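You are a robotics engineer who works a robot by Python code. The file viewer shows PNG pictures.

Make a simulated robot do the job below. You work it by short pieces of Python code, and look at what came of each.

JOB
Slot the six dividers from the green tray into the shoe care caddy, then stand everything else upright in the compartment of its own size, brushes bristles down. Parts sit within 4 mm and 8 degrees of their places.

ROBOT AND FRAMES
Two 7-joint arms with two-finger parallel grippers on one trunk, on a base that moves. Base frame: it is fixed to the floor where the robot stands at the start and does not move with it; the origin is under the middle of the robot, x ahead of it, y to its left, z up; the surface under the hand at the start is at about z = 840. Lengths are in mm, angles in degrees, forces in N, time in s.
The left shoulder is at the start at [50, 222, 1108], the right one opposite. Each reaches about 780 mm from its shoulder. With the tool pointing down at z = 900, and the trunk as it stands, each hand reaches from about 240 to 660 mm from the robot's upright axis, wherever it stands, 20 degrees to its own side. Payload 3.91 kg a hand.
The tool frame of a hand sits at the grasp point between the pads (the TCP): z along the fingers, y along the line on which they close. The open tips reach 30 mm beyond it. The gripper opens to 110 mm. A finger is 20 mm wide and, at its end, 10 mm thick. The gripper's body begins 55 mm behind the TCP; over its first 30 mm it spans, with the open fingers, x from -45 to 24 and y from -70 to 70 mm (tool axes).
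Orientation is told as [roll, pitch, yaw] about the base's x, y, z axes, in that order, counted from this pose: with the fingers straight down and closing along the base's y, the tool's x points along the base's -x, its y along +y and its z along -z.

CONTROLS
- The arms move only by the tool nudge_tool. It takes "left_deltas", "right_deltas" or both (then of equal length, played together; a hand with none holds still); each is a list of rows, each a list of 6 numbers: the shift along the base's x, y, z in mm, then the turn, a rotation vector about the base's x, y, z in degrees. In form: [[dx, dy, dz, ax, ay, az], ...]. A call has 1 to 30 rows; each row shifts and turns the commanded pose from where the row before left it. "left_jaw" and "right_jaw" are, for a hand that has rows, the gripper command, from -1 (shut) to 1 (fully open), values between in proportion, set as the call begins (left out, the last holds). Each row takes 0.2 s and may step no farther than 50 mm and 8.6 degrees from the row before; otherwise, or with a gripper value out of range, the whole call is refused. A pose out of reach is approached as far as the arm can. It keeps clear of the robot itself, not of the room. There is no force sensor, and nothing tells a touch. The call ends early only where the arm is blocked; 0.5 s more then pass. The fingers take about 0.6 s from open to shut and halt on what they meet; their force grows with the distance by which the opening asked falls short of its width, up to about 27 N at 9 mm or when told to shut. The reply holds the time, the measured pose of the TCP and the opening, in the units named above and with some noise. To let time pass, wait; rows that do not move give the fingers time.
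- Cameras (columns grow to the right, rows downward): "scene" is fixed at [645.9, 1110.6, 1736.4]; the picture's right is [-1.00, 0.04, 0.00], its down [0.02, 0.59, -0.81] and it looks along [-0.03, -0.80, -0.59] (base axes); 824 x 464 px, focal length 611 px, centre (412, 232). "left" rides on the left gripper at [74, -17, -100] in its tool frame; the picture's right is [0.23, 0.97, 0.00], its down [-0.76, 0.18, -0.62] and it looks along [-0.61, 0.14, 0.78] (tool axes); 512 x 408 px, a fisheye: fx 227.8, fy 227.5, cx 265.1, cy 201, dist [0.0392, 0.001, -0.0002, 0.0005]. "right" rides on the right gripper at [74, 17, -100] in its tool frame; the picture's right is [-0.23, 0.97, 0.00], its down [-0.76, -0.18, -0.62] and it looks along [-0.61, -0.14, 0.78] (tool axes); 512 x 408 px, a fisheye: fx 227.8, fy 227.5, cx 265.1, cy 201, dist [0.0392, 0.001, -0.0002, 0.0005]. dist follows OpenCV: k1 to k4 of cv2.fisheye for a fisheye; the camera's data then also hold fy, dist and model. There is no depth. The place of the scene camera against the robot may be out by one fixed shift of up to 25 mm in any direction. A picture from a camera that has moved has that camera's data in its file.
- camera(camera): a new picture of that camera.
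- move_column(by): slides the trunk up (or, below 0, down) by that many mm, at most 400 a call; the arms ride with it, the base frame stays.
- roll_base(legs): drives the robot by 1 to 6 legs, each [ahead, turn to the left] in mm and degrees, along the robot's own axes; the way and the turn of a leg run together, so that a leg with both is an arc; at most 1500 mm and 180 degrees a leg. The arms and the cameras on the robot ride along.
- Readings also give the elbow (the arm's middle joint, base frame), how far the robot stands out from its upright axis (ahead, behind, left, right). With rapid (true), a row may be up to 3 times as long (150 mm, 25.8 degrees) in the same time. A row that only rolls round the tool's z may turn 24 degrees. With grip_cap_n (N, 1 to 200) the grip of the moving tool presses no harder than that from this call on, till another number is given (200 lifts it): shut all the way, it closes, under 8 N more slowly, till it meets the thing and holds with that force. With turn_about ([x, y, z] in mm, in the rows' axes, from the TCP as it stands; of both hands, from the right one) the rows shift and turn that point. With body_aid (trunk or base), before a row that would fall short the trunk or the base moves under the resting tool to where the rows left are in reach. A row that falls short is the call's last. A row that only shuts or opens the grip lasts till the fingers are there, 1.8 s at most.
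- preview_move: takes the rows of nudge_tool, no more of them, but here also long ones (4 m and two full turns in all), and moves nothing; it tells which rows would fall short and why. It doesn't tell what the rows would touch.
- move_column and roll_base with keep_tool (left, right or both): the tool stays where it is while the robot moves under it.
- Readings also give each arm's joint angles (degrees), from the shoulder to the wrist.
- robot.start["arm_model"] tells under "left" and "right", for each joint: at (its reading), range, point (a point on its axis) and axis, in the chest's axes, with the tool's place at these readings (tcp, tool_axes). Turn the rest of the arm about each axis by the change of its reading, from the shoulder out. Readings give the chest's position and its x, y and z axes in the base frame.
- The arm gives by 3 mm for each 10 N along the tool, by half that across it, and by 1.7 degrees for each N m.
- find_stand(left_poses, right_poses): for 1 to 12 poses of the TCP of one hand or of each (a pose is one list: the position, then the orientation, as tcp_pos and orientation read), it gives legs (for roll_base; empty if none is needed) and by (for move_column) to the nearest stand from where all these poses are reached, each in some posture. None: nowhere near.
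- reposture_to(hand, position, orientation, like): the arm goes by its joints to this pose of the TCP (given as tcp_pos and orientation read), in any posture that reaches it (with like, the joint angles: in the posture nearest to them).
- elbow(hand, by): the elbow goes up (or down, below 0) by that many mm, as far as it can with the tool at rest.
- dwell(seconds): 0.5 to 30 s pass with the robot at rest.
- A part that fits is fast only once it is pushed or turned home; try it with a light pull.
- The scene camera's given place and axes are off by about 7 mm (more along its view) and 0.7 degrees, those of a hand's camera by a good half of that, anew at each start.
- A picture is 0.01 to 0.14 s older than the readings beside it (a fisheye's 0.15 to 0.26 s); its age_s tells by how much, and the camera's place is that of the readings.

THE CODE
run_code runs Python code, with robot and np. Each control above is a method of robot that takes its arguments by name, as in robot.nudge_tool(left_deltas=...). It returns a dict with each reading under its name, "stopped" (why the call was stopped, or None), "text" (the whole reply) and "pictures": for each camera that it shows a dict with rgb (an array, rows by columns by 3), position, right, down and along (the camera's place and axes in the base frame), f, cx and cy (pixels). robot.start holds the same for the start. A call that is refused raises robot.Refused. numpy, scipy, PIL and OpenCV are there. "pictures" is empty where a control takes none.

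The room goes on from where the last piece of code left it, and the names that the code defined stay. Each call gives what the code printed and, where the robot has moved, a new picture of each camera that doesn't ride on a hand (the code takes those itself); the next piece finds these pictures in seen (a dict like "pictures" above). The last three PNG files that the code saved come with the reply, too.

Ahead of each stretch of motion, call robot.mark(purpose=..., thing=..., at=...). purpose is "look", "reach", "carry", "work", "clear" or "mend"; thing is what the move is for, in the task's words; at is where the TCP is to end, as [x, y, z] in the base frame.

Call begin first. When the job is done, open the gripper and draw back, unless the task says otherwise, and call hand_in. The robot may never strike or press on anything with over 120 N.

Request:
begin()

```text
The code runs in /workdir/runs/start0.
time: 0.0
left_tcp_pos: [462.5, 250.2, 1106.1]
left_orientation: [0.0, 0.0, 0.1]
left_gripper_width: 110.2
left_joint angles: [106.9, 45.4, -78.6, 86.6, -78.6, 113.7, -135.2]
left_elbow: [261.8, 420.8, 1176.2]
right_tcp_pos: [391.5, -97.1, 1111.3]
right_orientation: [-0.1, -0.1, 0.0]
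right_gripper_width: 109.9
right_joint angles: [102.3, 27.6, -67.9, 98.7, -73.6, 115.2, -103.1]
right_elbow: [313.0, -345.4, 1173.5]
trunk travel left (down, up): [-350.0, 132.0]
robot x, y, heading: [-2.7, 1.2, 0.1]
stands out: [510.0, 293.0, 488.0, 411.0]
chest position: [0.7, -0.1, 1108.9]
chest axes: [[1.0, 0.0, 0.0], [0.0, 1.0, 0.0], [0.0, 0.0, 1.0]]
at 0 s; pictures: scene
```

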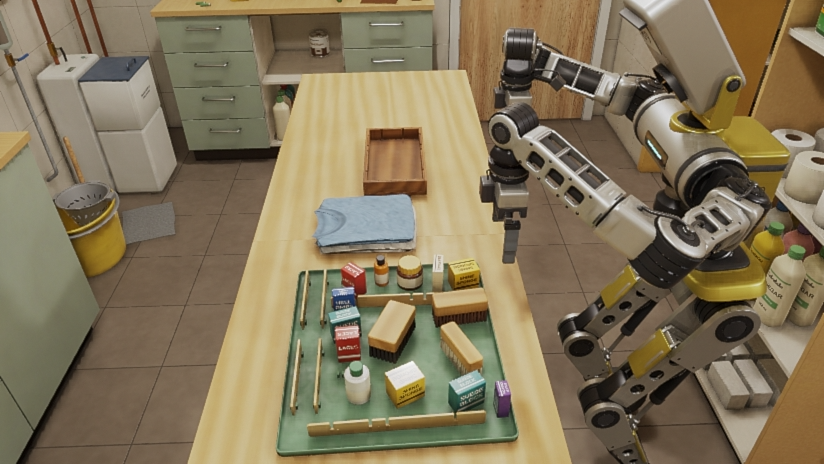

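```python
from PIL import Image
import cv2, json
print(robot.start.keys())
for c in ['scene','left','right']:
    r=robot.camera(camera=c)
    p=r['pictures'][c]
    print(c,{k:v for k,v in p.items() if k!='rgb'})
    im=Image.fromarray(p['rgb'])
    im.resize((im.width*2,im.height*2),Image.LANCZOS).save(f'{c}0.png')
print(r['text'])
print(robot.start['arm_model'])
```

```text
dict_keys(['stopped', 'text', 'time', 'left_tcp_pos', 'left_orientation', 'left_gripper_width', 'left_joint angles', 'left_elbow', 'right_tcp_pos', 'right_orientation', 'right_gripper_width', 'right_joint angles', 'right_elbow', 'trunk travel left (down, up)', 'robot x, y, heading', 'stands out', 'chest position', 'chest axes', 'pictures', 'arm_model'])
scene {'position': array([ 645.9, 1110.6, 1736.4]), 'right': array([-0.9992,  0.039 ,  0.    ]), 'down': array([ 0.0231,  0.5921, -0.8055]), 'along': array([-0.0315, -0.8049, -0.5926]), 'f': 611.3, 'cx': 412.0, 'cy': 232.0, 'age_s': 0.111}
left {'position': array([ 388.1,  234.4, 1206.4]), 'right': array([-2.285e-01,  9.736e-01,  4.000e-04]), 'down': array([0.761 , 0.1783, 0.6238]), 'along': array([ 0.6073,  0.1428, -0.7816]), 'f': 227.8, 'cx': 265.1, 'cy': 201.0, 'fy': 227.5, 'dist': array([ 0.0392,  0.001 , -0.0002,  0.0005]), 'model': 'fisheye', 'age_s': 0.191}
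right {'position': array([ 317.6,  -79.2, 1211.9]), 'right': array([2.272e-01, 9.738e-01, 8.000e-04]), 'down': array([ 0.7618, -0.1783,  0.6229]), 'along': array([ 0.6067, -0.141 , -0.7823]), 'f': 227.8, 'cx': 265.1, 'cy': 201.0, 'fy': 227.5, 'dist': array([ 0.0392,  0.001 , -0.0002,  0.0005]), 'model': 'fisheye', 'age_s': 0.174}
taken
{'left': {'at': [106.89, 45.45, -78.64, 86.58, -78.65, 113.74, -135.23], 'range': [[-66.0, 170.0], [-23.0, 147.0], [-147.0, 147.0], [2.0, 144.0], [-164.0, 164.0], [-115.0, 115.0], [-172.0, 172.0]], 'point': [[50.0, 157.8, 0.0], [50.0, 222.2, 0.0], [109.9, 285.9, 18.2], [262.0, 420.5, 68.5], [334.6, 376.2, 109.2], [461.9, 250.1, 188.1], [462.0, 250.1, 133.1]], 'axis': [[0.0, -1.0, 0.0], [-0.2905, 0.0, 0.9569], [-0.6713, -0.7126, -0.2038], [0.4192, -0.1382, -0.8973], [-0.6502, 0.6441, -0.403], [0.7038, 0.7104, -0.0001], [-0.0002, 0.0003, 1.0]], 'slides': [False, False, False, False, False, False, False], 'tcp': [462.0, 250.0, -1.9], 'tool_axes': [[-1.0, -0.0007, -0.0002], [-0.0007, 1.0, -0.0003], [0.0002, -0.0003, -1.0]]}, 'right': {'at': [102.28, 27.61, -67.92, 98.66, -73.59, 115.16, -103.07], 'range': [[-66.0, 170.0], [-23.0, 147.0], [-147.0, 147.0], [2.0, 144.0], [-164.0, 164.0], [-115.0, 115.0], [-172.0, 172.0]], 'point': [[50.0, -157.8, 0.0], [50.0, -222.2, 0.0], [127.3, -263.6, 16.8], [314.5, -343.8, 65.2], [351.5, -269.2, 109.5], [391.8, -96.6, 192.7], [391.8, -96.6, 137.7]], 'axis': [[0.0, -1.0, 0.0], [0.2126, 0.0, -0.9771], [0.8658, -0.4635, 0.1884], [-0.3673, -0.3331, 0.8684], [0.2055, 0.8816, 0.425], [-0.9739, 0.2268, 0.0004], [-0.0004, -0.0002, -1.0]], 'slides': [False, False, False, False, False, False, False], 'tcp': [391.7, -96.6, 2.7], 'tool_axes': [[-1.0, 0.0006, 0.0004], [0.0006, 1.0, -0.0002], [-0.0004, -0.0002, -1.0]]}}
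at 0 s; pictures: scene0.png, left0.png, right0.png
```

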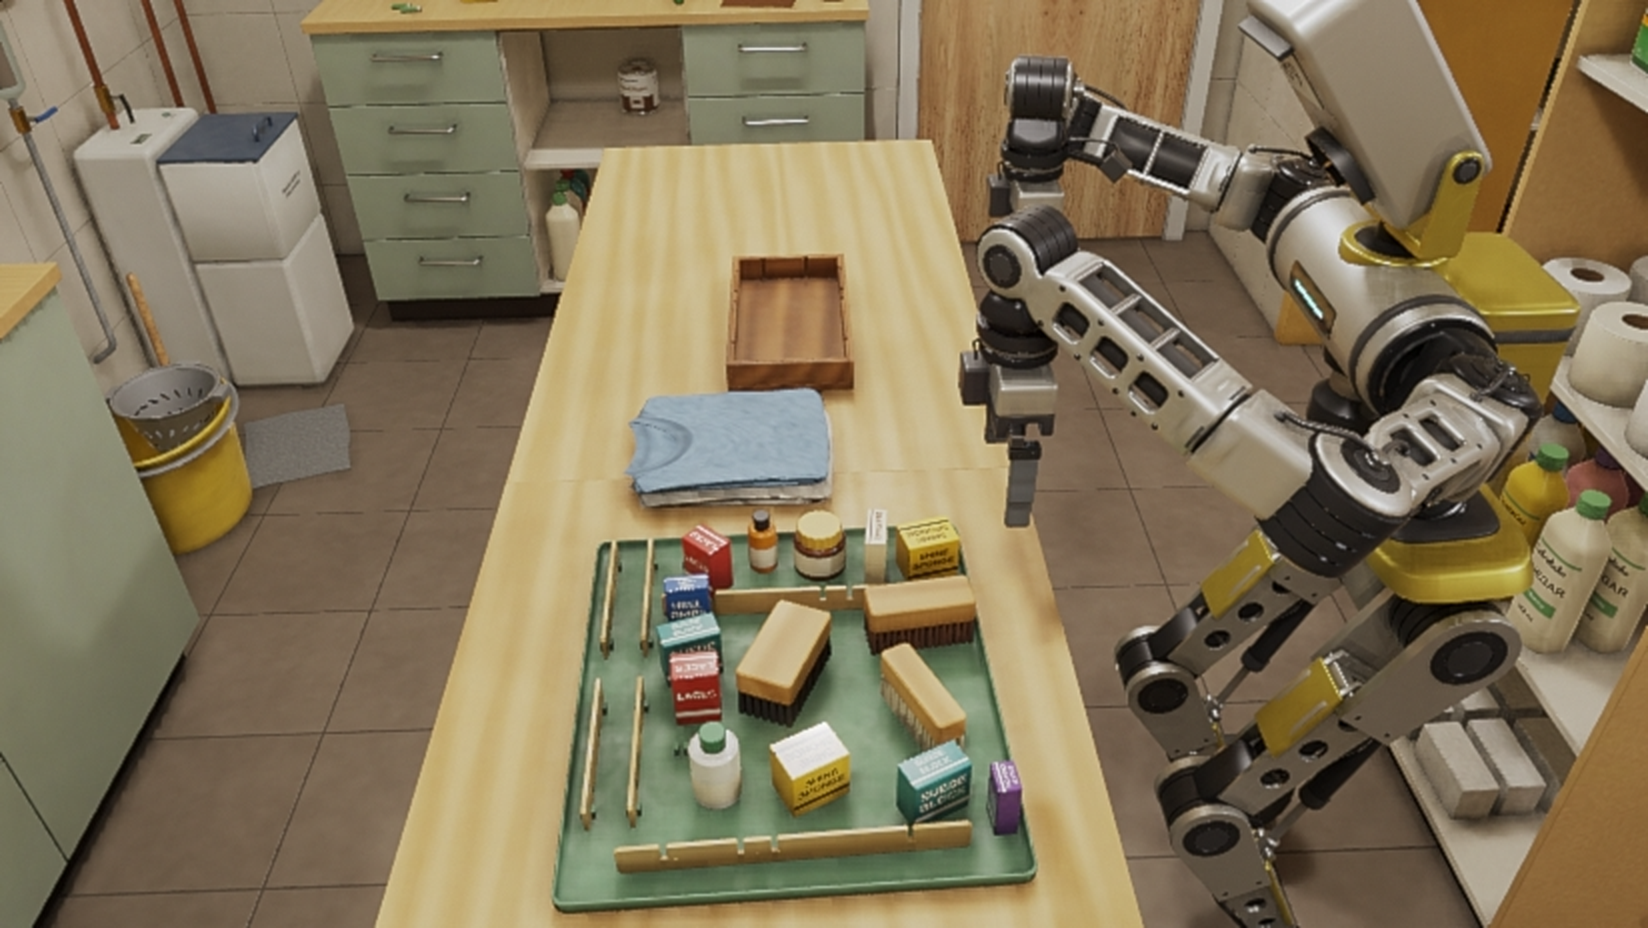

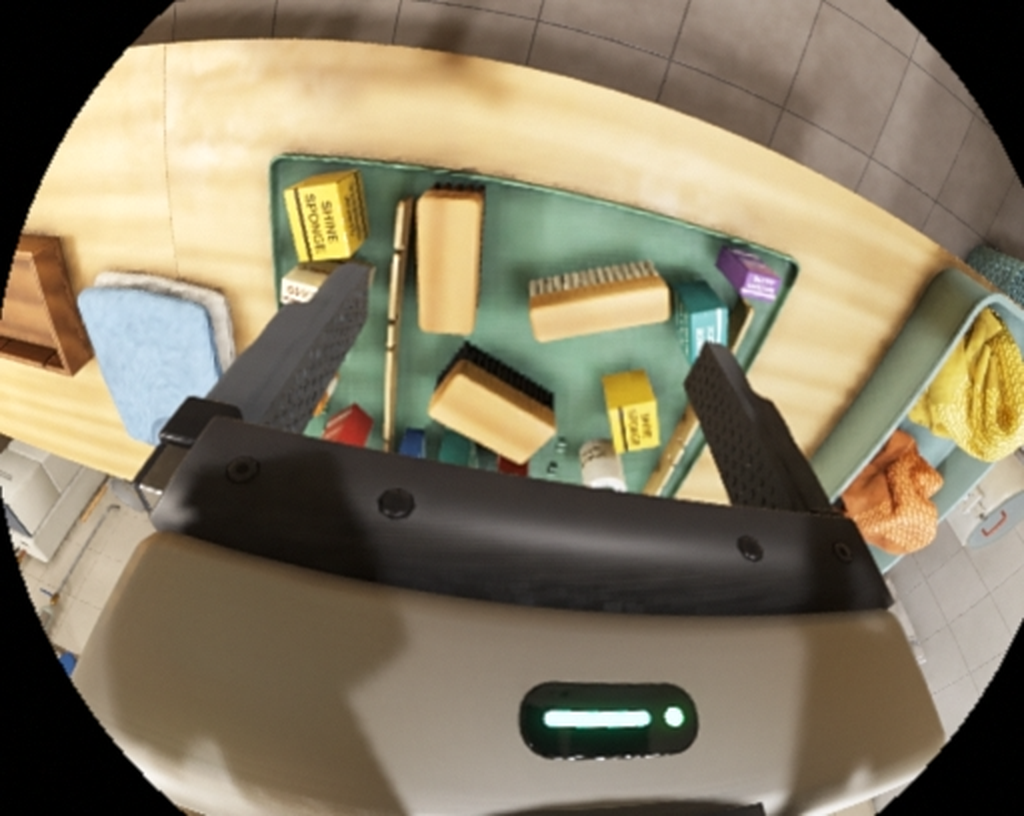

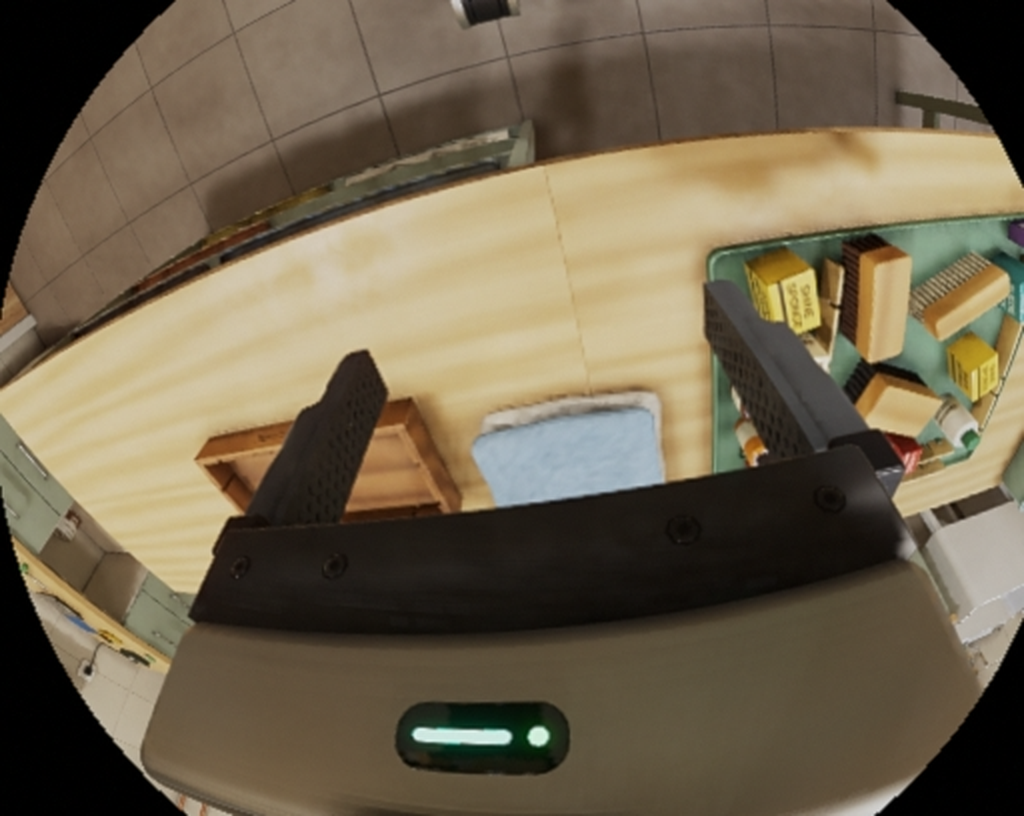

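```python
def grab(c,n=4):
    ims=[]
    for i in range(n):
        p=robot.camera(camera=c)['pictures'][c]
        ims.append(p['rgb'].astype(np.float32))
    p=dict(p); p['rgb']=np.clip(np.mean(ims,0),0,255).astype(np.uint8); p['name']=c
    return p
def crop(p,box,s,name,grid=False):
    x0,y0,x1,y1=box
    im=Image.fromarray(p['rgb']).crop(box).resize((int((x1-x0)*s),int((y1-y0)*s)),Image.BICUBIC)
    if grid:
        from PIL import ImageDraw
        d=ImageDraw.Draw(im)
        for x in range((x0//grid+1)*grid,x1,grid):
            d.line([((x-x0+.5)*s,0),((x-x0+.5)*s,8)],fill=(255,0,255)); d.text(((x-x0+.5)*s+2,8),str(x),fill=(255,0,255))
        for y in range((y0//grid+1)*grid,y1,grid):
            d.line([(0,(y-y0+.5)*s),(8,(y-y0+.5)*s)],fill=(255,0,255)); d.text((10,(y-y0+.5)*s-4),str(y),fill=(255,0,255))
    im.save(name)
S0=grab('scene',8); L0=grab('left',4); R0=grab('right',4)
crop(S0,(270,245,530,464),6,'a.png',20)
crop(S0,(345,115,445,205),12,'b.png',10)
```

```text
at 0 s; pictures: a.png, b.png
```

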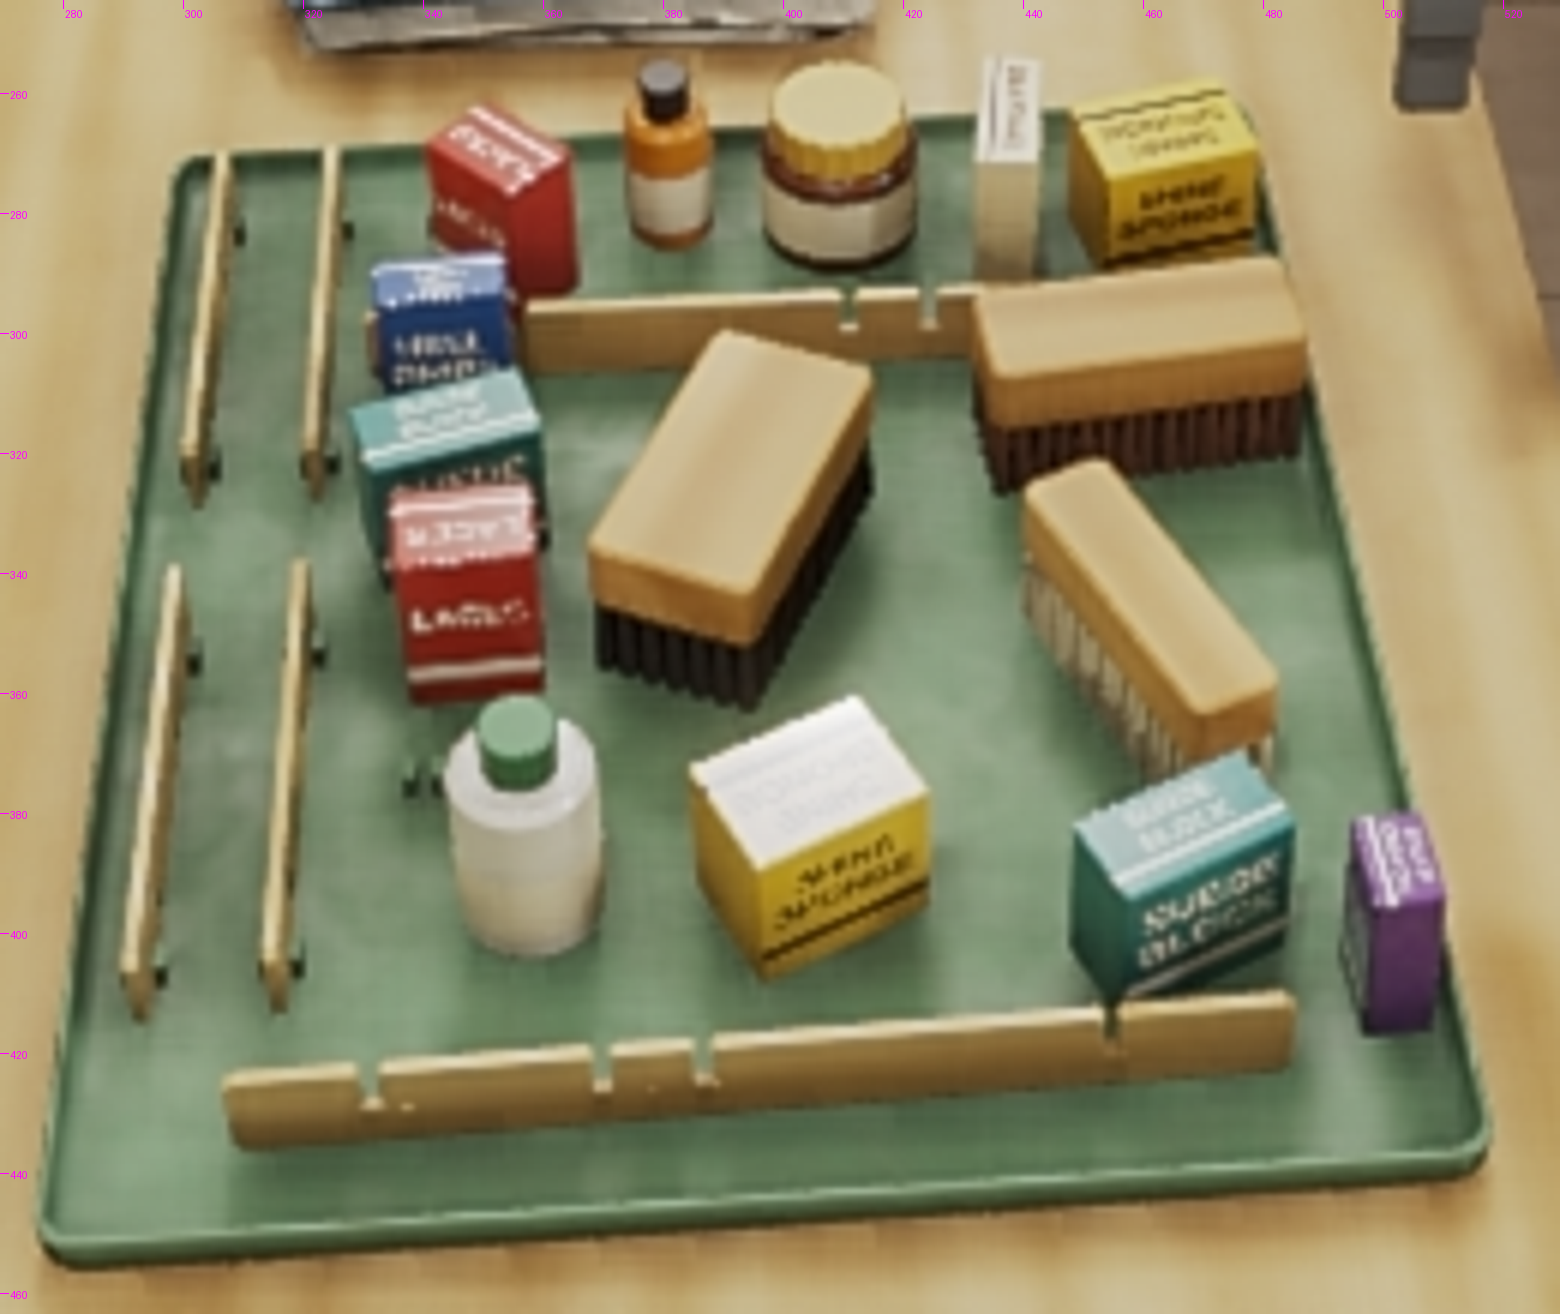

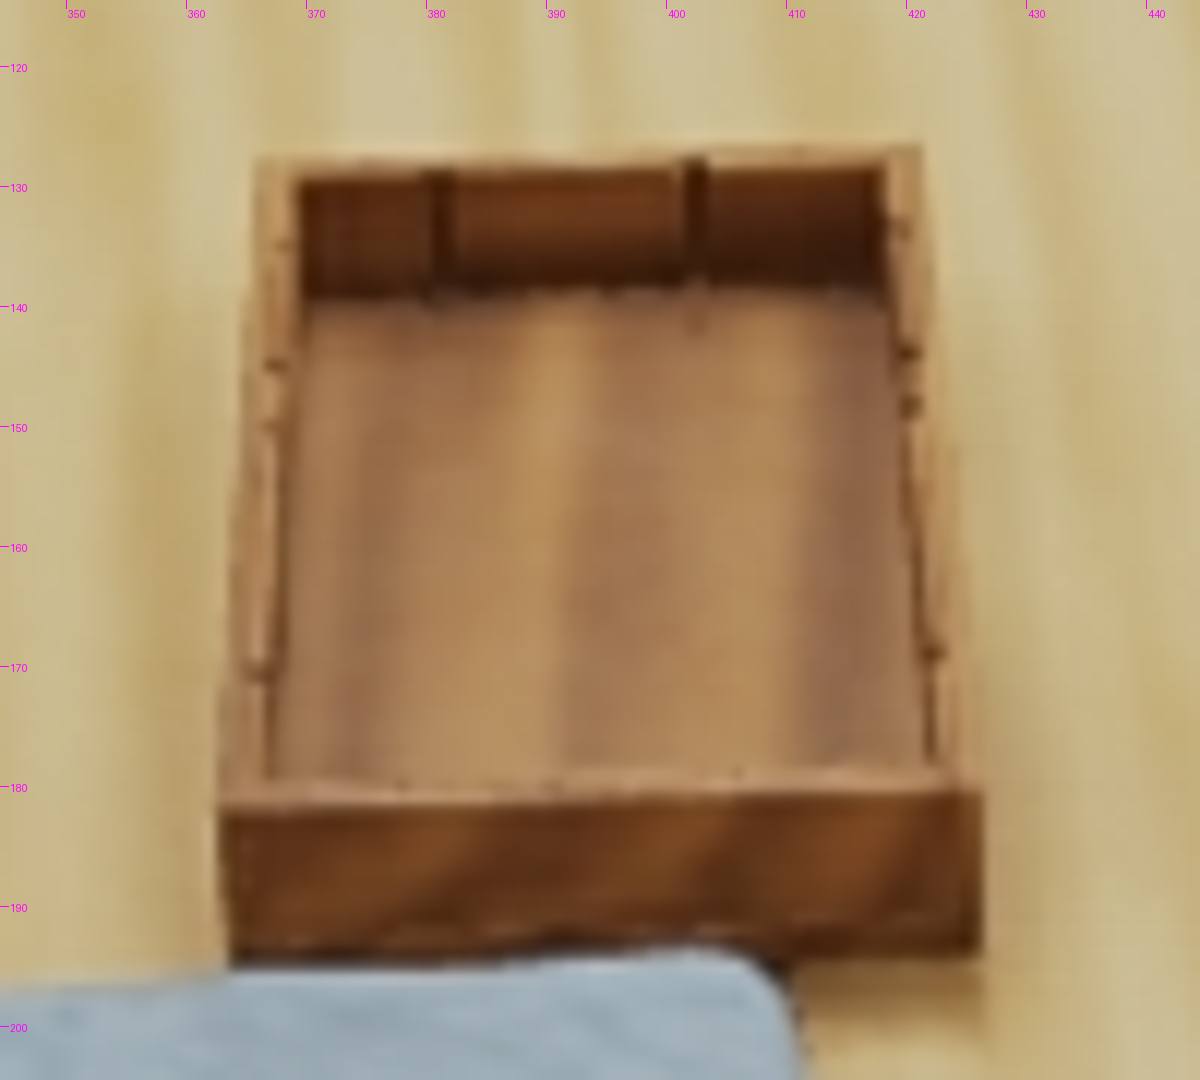

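```python
from PIL import ImageDraw
from scipy.spatial.transform import Rotation as Rot
from scipy.optimize import least_squares
def Rcam(p):
    M=np.array([p['right'],p['down'],p['along']],float)
    U,_,Vt=np.linalg.svd(M); return U@Vt
def proj(p,X):
    X=np.asarray(X,float); sh=X.shape[:-1]
    q=(X.reshape(-1,3)-p['position'])@Rcam(p).T
    if p.get('model')=='fisheye':
        r=np.hypot(q[:,0],q[:,1]); th=np.arctan2(r,q[:,2]); k=p['dist']
        td=th*(1+k[0]*th**2+k[1]*th**4+k[2]*th**6+k[3]*th**8)
        s=td/np.maximum(r,1e-9)
        u=p['f']*q[:,0]*s+p['cx']; v=p['fy']*q[:,1]*s+p['cy']
    else:
        u=p['f']*q[:,0]/q[:,2]+p['cx']; v=p['f']*q[:,1]/q[:,2]+p['cy']
    return np.stack([u,v],-1).reshape(sh+(2,))
def ray(p,u,v):
    if p.get('model')=='fisheye':
        a=(u-p['cx'])/p['f']; b=(v-p['cy'])/p['fy']; td=np.hypot(a,b); th=td; k=p['dist']
        for i in range(20): th=td/(1+k[0]*th**2+k[1]*th**4+k[2]*th**6+k[3]*th**8)
        d=np.array([a/max(td,1e-9)*np.sin(th),b/max(td,1e-9)*np.sin(th),np.cos(th)])
    else:
        d=np.array([(u-p['cx'])/p['f'],(v-p['cy'])/p['f'],1]); d/=np.linalg.norm(d)
    return Rcam(p).T@d
def onz(p,u,v,z):
    d=ray(p,u,v); return p['position']+d*(z-p['position'][2])/d[2]
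def tri(obs):
    A=np.zeros((3,3)); b=np.zeros(3)
    for p,u,v in obs:
        d=ray(p,u,v); M=np.eye(3)-np.outer(d,d); A+=M; b+=M@p['position']
    X=np.linalg.solve(A,b)
    return X,[np.round(proj(p,X)-[u,v],1) for p,u,v in obs]
def rect(p,xr,yr,z,s,name=None,grid=20):
    # top view: up=+x, left=+y
    xs=np.arange(xr[1],xr[0],-1/s); ys=np.arange(yr[1],yr[0],-1/s)
    X=np.stack(list(np.meshgrid(xs,ys,indexing='ij'))+[np.full((len(xs),len(ys)),z)],-1)
    uv=proj(p,X).astype(np.float32)
    a=cv2.remap(p['rgb'],uv[...,0],uv[...,1],cv2.INTER_CUBIC)
    im=Image.fromarray(a); d=ImageDraw.Draw(im)
    if grid:
        for x in range(int(np.ceil(xr[0]/grid))*grid,int(xr[1]),grid):
            r=(xr[1]-x)*s; d.line([(0,r),(10,r)],fill=(255,0,255)); d.text((12,r-5),str(x),fill=(255,0,255))
            for y in range(int(np.ceil(yr[0]/grid))*grid,int(yr[1]),grid):
                c=(yr[1]-y)*s; d.ellipse([c-1,r-1,c+1,r+1],fill=(255,0,255))
        for y in range(int(np.ceil(yr[0]/grid))*grid,int(yr[1]),grid):
            c=(yr[1]-y)*s; d.line([(c,0),(c,10)],fill=(255,0,255)); d.text((c-8,12),str(y),fill=(255,0,255))
    if name: im.save(name)
    return im
rect(S0,(400,950),(-600,600),845,1.4,'a.png',50)
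rect(L0,(400,950),(0,600),845,2.2,'b.png',50)
rect(R0,(400,950),(-600,600),845,1.4,'c.png',50)
```

```text
at 0 s; pictures: a.png, b.png, c.png
```

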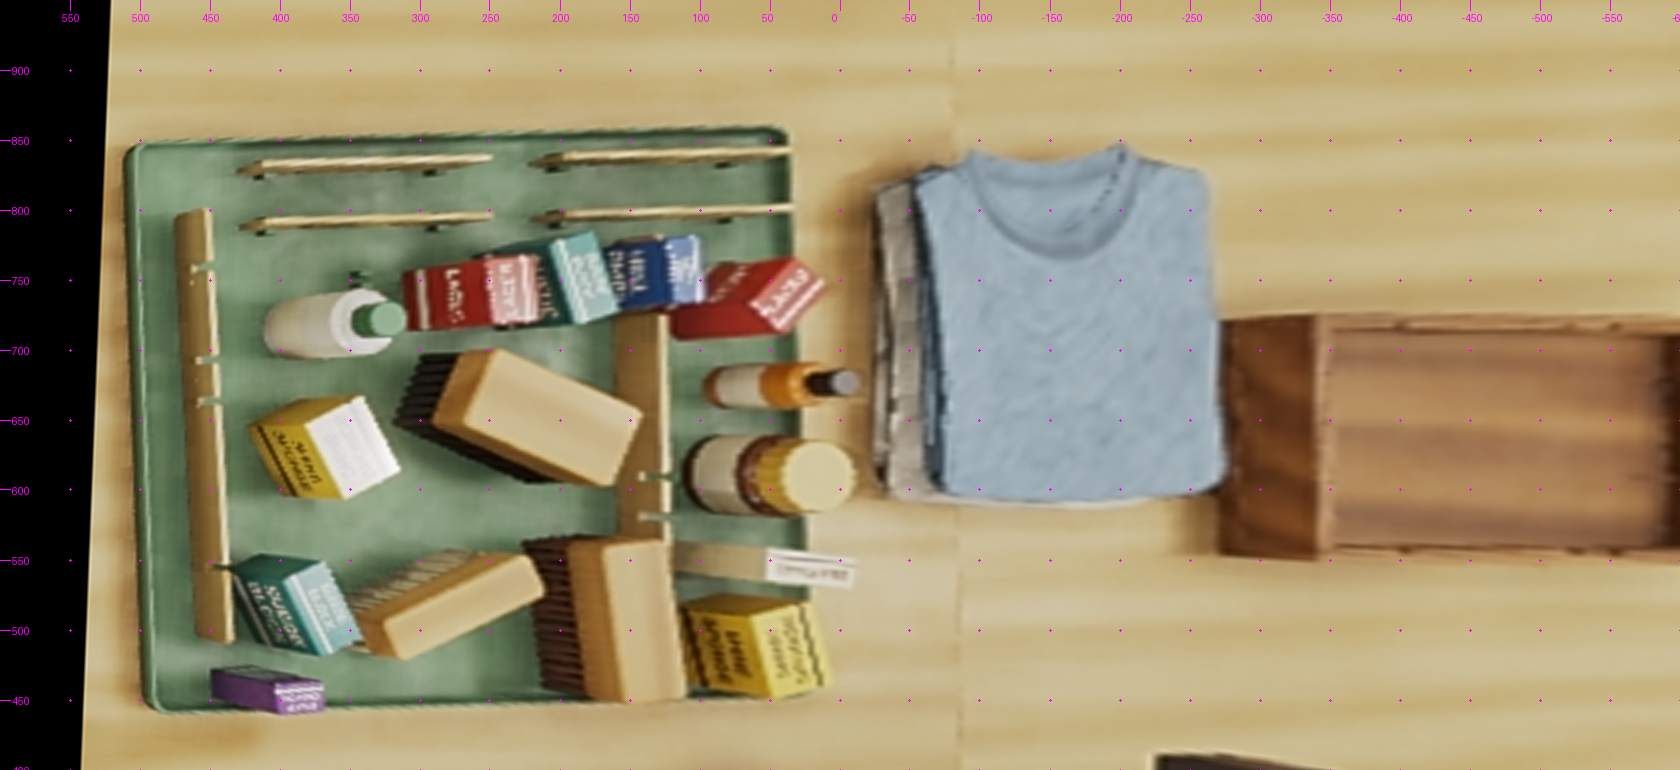

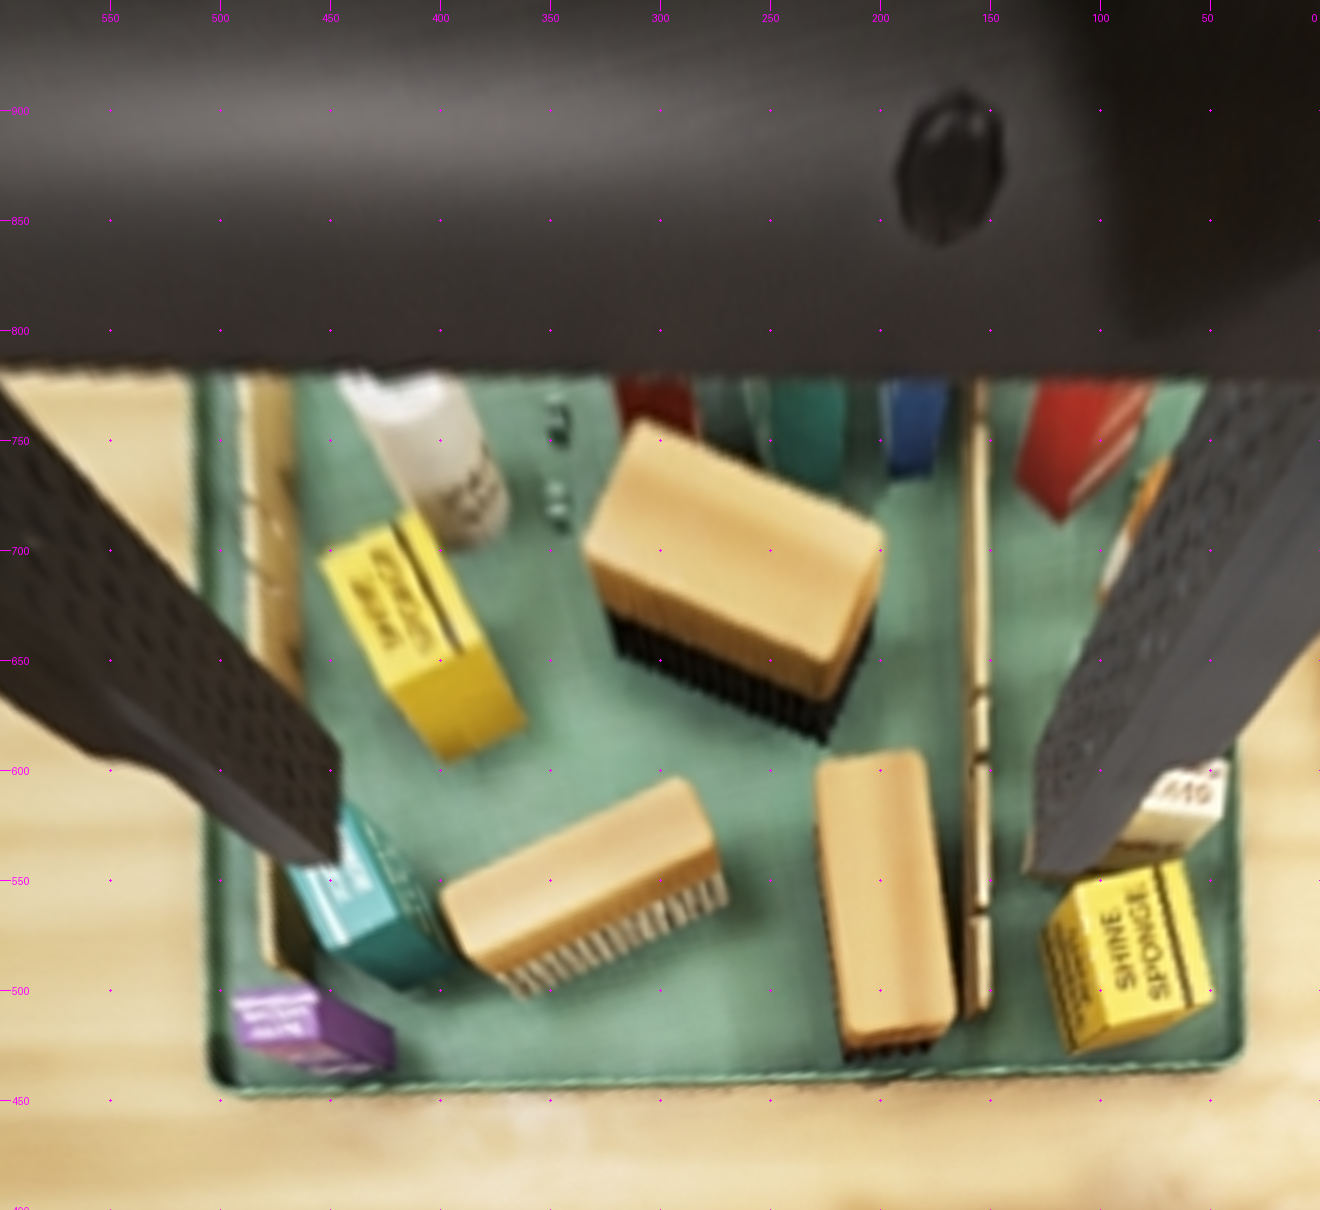

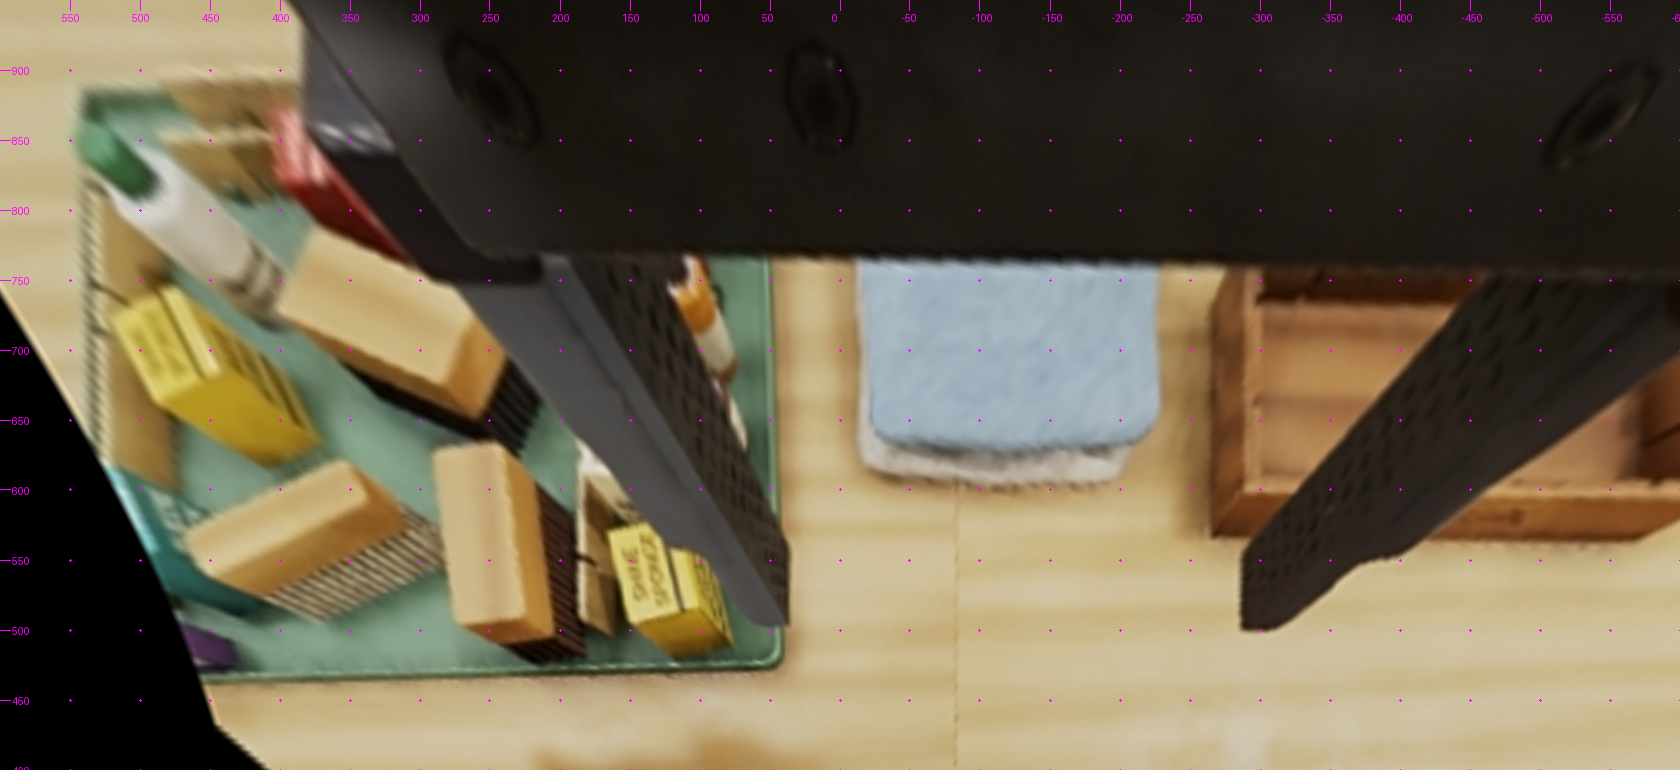

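```python
crop(R0,(0,0,512,220),3,'a.png',20)
crop(S0,(480,200,824,464),4,'b.png',20)
print(onz(S0,570,462,840),onz(S0,466,71,840),onz(R0,273,83,840),onz(L0,85,21,840),onz(L0,400,80,840))
def fs(l=None,r=None):
    kw={}
    if l: kw['left_poses']=l
    if r: kw['right_poses']=r
    try:
        o=robot.find_stand(**kw); print(o['text'])
    except Exception as e: print('ERR',e)
fs(l=[[835,340,890,0,0,90]])
fs(l=[[650,470,890,0,0,0],[640,-420,890,0,0,-90]])
fs(l=[[650,160,890,0,0,0],[640,-420,890,0,0,-90]])
fs(r=[[650,160,890,0,0,0],[640,-420,890,0,0,-90]])
fs(r=[[700,-550,890,0,0,0],[640,-300,890,0,0,0]])
fs(l=[[835,340,890,0,0,90],[640,-420,890,0,0,0]])
fs(l=[[835,340,890,0,0,90]],r=[[640,-420,890,0,0,0]])
```

```text
[364.62952742 538.09346108 840.        ] [  349.44666604 -1145.3312174    840.        ] [378.5147949  -80.41369444 840.        ] [369.83573261 -75.27191852 840.        ] [369.5710002  461.42581002 840.        ]
legs: [[0.0, 56.3], [270.4, 0.0], [0.0, -116.3]]
by: 0.0
legs: None
by: None
legs: [[0.0, -63.4], [167.7, 0.0], [0.0, 3.4]]
by: 0.0
legs: [[0.0, -45.0], [106.1, 0.0], [0.0, 105.0]]
by: 0.0
legs: [[0.0, -76.0], [309.2, 0.0], [0.0, 106.0]]
by: 0.0
legs: None
by: None
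legs: None
by: None
at 0 s; pictures: scene, a.png, b.png
```

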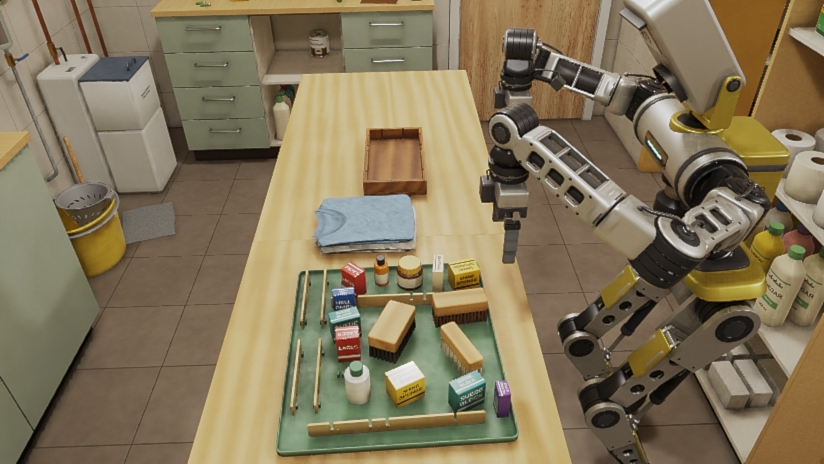

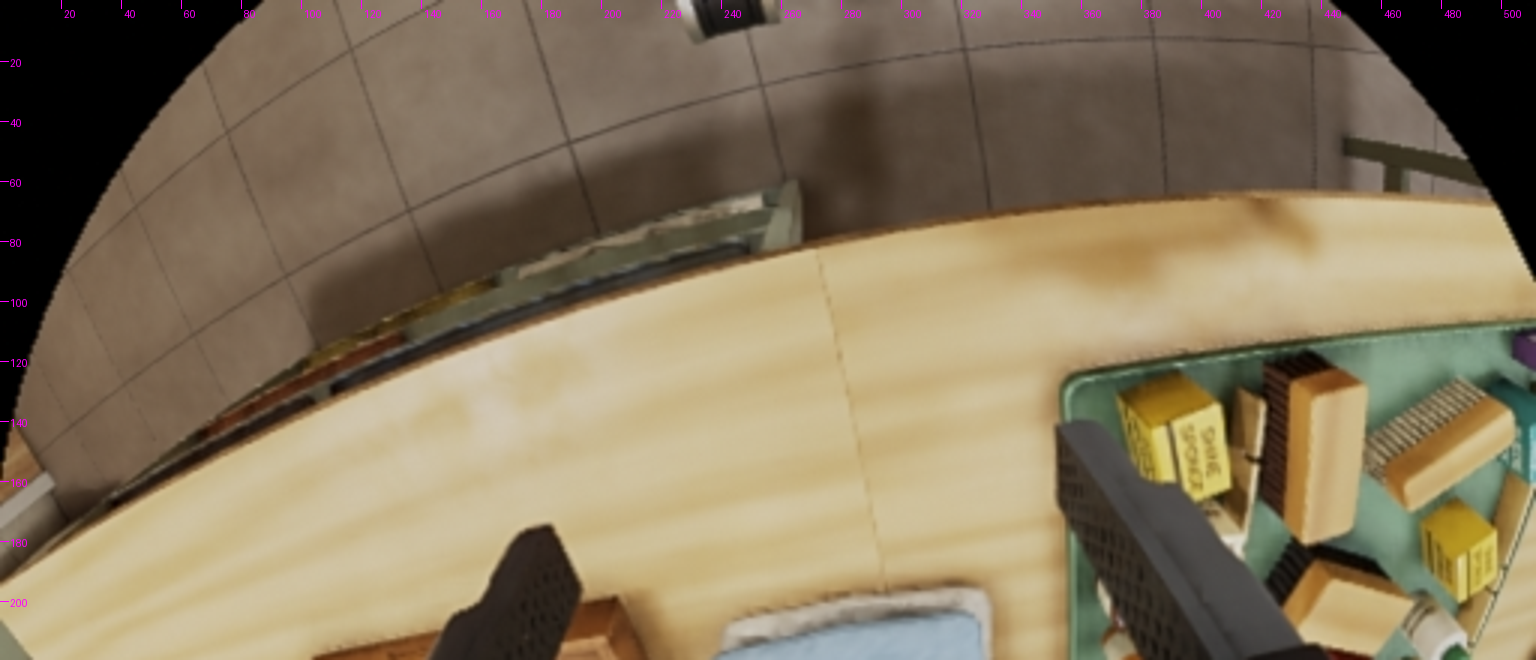

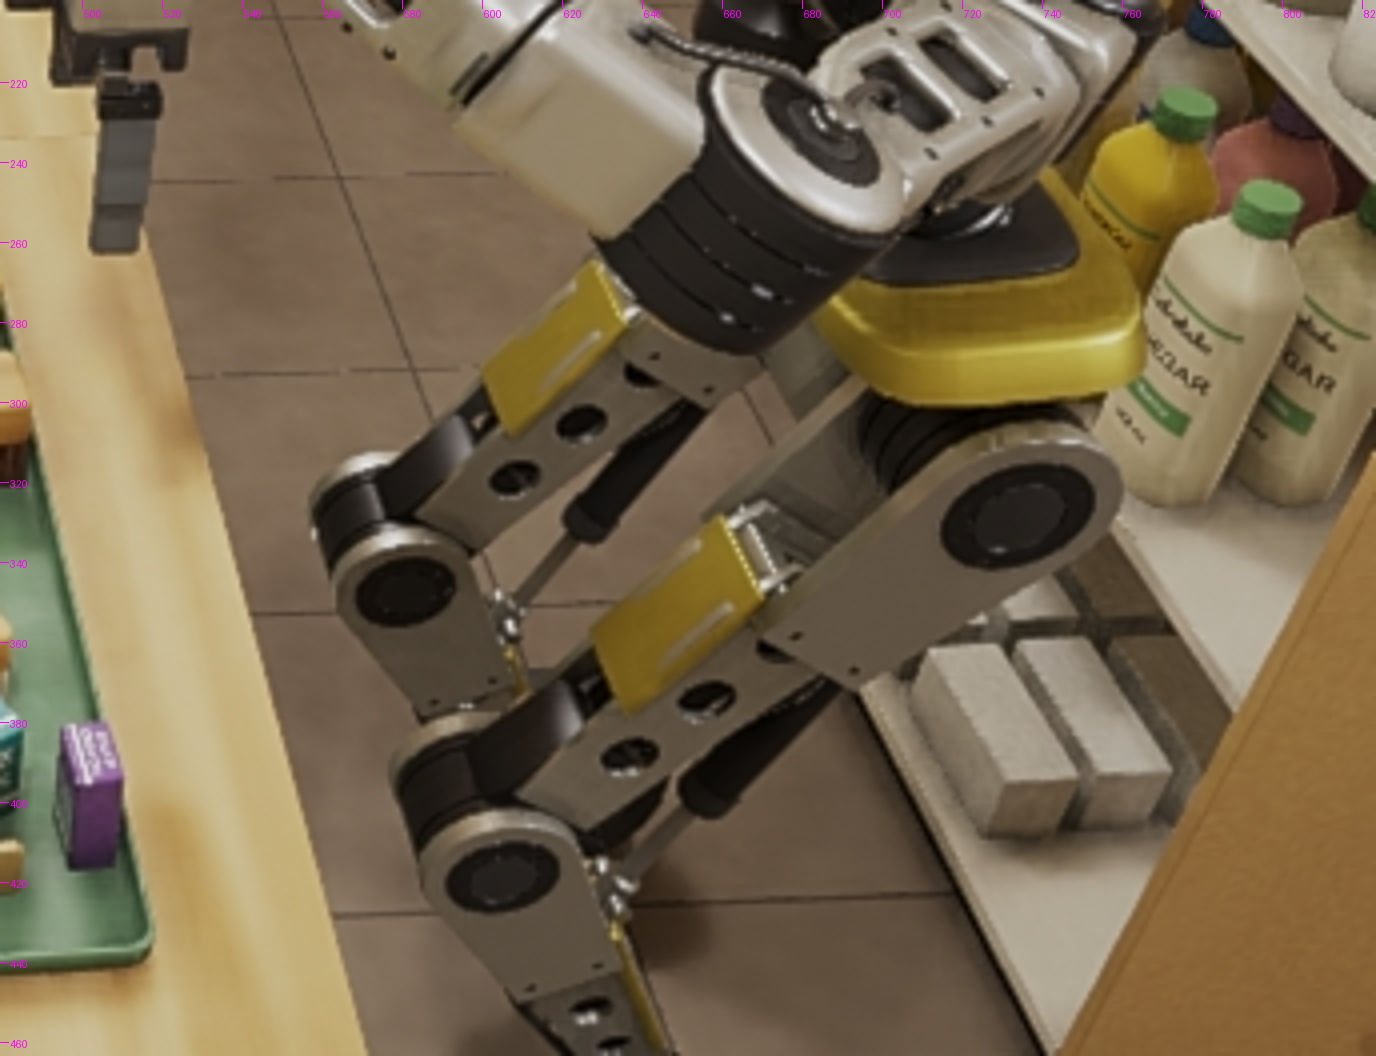

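```python
def ony(p,u,v,y):
    d=ray(p,u,v); return p['position']+d*(y-p['position'][1])/d[1]
def onx(p,u,v,x):
    d=ray(p,u,v); return p['position']+d*(x-p['position'][0])/d[0]
np.set_printoptions(precision=1,suppress=True,linewidth=160)
for y in (150,200,250): print('lknee',ony(S0,605,418,y),'front',ony(S0,578,392,y),'hip',ony(S0,733,327,y),'rknee',ony(S0,580,346,-y+80))
print('wheel',onz(R0,232,13,100),onz(R0,258,7,100))
print('cab',onz(R0,263,61,0),onz(R0,266,62,100),onz(R0,170,90,100),onz(R0,100,120,100))
print('tableleg',onz(R0,448,48,0))
print('shelf',onz(S0,695,372,80),onz(S0,740,464,0),onz(S0,745,464,80),onz(S0,760,333,500), onz(S0,787,200,900))
for q in ([[700,-550,890,0,0,0]],[[780,-550,890,0,0,0]],[[850,-400,890,0,0,0]],[[900,-400,890,0,0,0]],[[900,200,890,0,0,0]],[[950,200,890,0,0,0]],[[700,-550,890,0,0,0],[835,130,890,0,0,0]],[[700,-550,890,0,0,0],[500,400,890,0,0,0]],[[640,-420,890,0,0,0],[630,400,890,0,0,0]]):
    print(q); fs(l=q); fs(r=q)
```

```text
lknee [112.7 150.  422.5] front [200.  150.  529.3] hip [-120.7  150.   740.6] rknee [124.9 -70.  453.9]
lknee [140.5 200.  490.9] front [223.2 200.  592.1] hip [-80.8 200.  792.4] rknee [ 102.8 -120.   399.5]
lknee [168.2 250.  559.3] front [246.4 250.  654.9] hip [-40.9 250.  844.3] rknee [  80.7 -170.   345.2]
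wheel [ 135.8 -182.6  100. ] [138.7 -67.7 100. ]
cab [ 393.3 -106.5    0. ] [394.7 -92.1 100. ] [ 391.1 -576.8  100. ] [  384.9 -1066.6   100. ]
tableleg [411.6 965.8   0. ]
shelf [-396.  -277.6   80. ] [-434.4   29.6    0. ] [-399.7   80.    80. ] [-370.4  -56.3  500. ] [-335.2 -123.3  900. ]
[[700, -550, 890, 0, 0, 0]]
legs: [[0.0, -78.7], [382.4, 0.0], [0.0, 18.7]]
by: 0.0
legs: [[0.0, -76.0], [309.2, 0.0], [0.0, 106.0]]
by: 0.0
[[780, -550, 890, 0, 0, 0]]
legs: [[0.0, -82.9], [604.7, 0.0], [0.0, 22.9]]
by: 0.0
legs: [[0.0, -80.5], [456.2, 0.0], [0.0, 140.5]]
by: 0.0
[[850, -400, 890, 0, 0, 0]]
legs: [[0.0, -76.0], [309.2, 0.0], [0.0, -14.0]]
by: 0.0
legs: [[0.0, 7.1], [1209.3, 0.0], [0.0, -22.1]]
by: 0.0
[[900, -400, 890, 0, 0, 0]]
legs: None
by: None
legs: [[0.0, 7.1], [1209.3, 0.0], [0.0, -22.1]]
by: 0.0
[[900, 200, 890, 0, 0, 0]]
legs: [[0.0, 7.1], [1209.3, 0.0], [0.0, -7.1]]
by: 0.0
legs: [[0.0, 7.1], [1209.3, 0.0], [0.0, -7.1]]
by: 0.0
[[950, 200, 890, 0, 0, 0]]
legs: [[0.0, 7.1], [1209.3, 0.0], [0.0, -7.1]]
by: 0.0
legs: [[0.0, 7.1], [1209.3, 0.0], [0.0, -7.1]]
by: 0.0
[[700, -550, 890, 0, 0, 0], [835, 130, 890, 0, 0, 0]]
legs: None
by: None
legs: None
by: None
[[700, -550, 890, 0, 0, 0], [500, 400, 890, 0, 0, 0]]
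legs: None
by: None
legs: None
by: None
[[640, -420, 890, 0, 0, 0], [630, 400, 890, 0, 0, 0]]
legs: [[0.0, -45.0], [106.1, 0.0], [0.0, -15.0]]
by: 0.0
legs: [[0.0, 45.0], [212.1, 0.0], [0.0, -15.0]]
by: 0.0
at 0 s; pictures: scene
```

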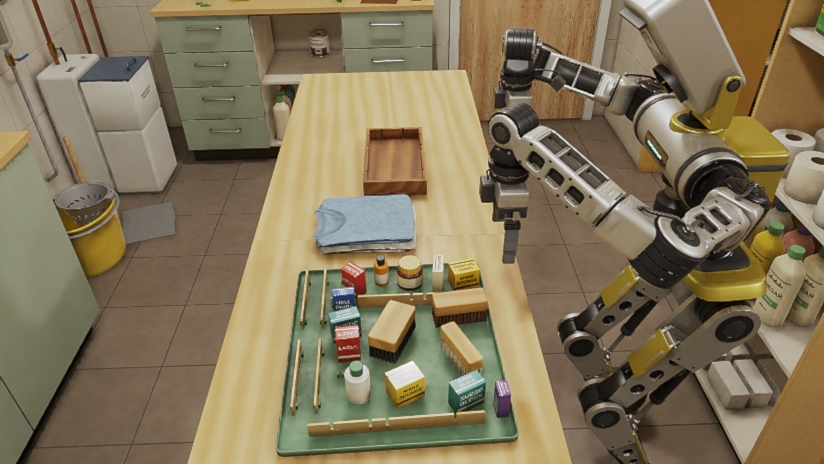

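```python
robot.mark(purpose='reach',thing='long divider',at=[537,-327,1106])
r=robot.roll_base(legs=[[109,-60]])
print(r['text'])
PICS={'S0':S0,'L0':L0,'R0':R0}
def grab(c,n=4):
    ims=[];ps=[]
    for i in range(n):
        p=robot.camera(camera=c)['pictures'][c]
        ims.append(p['rgb'].astype(np.float32)); ps.append(p)
    p=dict(p); p['rgb']=np.clip(np.mean(ims,0),0,255).astype(np.uint8); p['name']=c
    print(c,'pos spread',np.ptp([q['position'] for q in ps],axis=0), 'img diff',np.abs(ims[0]-ims[-1]).mean())
    for k in ('position','right','down','along'): p[k]=np.mean([q[k] for q in ps],0)
    return p
L1=grab('left',6); R1=grab('right',4)
crop(L1,(0,0,512,408),3,'a.png',20)
crop(R1,(0,0,512,408),2,'b.png',20)
```

```text
time: 3.3
left_tcp_pos: [537.9, -321.4, 1106.3]
left_orientation: [0.0, 0.0, -59.4]
left_gripper_width: 110.2
left_joint angles: [106.9, 45.5, -78.6, 86.6, -78.6, 113.8, -135.2]
left_elbow: [584.7, -65.6, 1178.3]
right_tcp_pos: [204.9, -437.5, 1110.6]
right_orientation: [-0.1, 0.0, -59.5]
right_gripper_width: 109.9
right_joint angles: [102.3, 27.6, -67.9, 98.6, -73.6, 115.2, -103.1]
right_elbow: [-46.9, -495.2, 1171.6]
trunk travel left (down, up): [-350.0, 132.0]
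robot x, y, heading: [88.7, -52.3, -59.5]
stands out: [510.0, 293.0, 488.0, 411.0]
chest position: [88.4, -51.6, 1109.4]
chest axes: [[0.508, -0.8614, -0.0001], [0.8614, 0.508, 0.0001], [0.0, -0.0001, 1.0]]
left pos spread [0. 0. 0.] img diff 3.1895585
right pos spread [0. 0. 0.] img diff 1.5410507
at 3 s; pictures: scene, a.png, b.png
```

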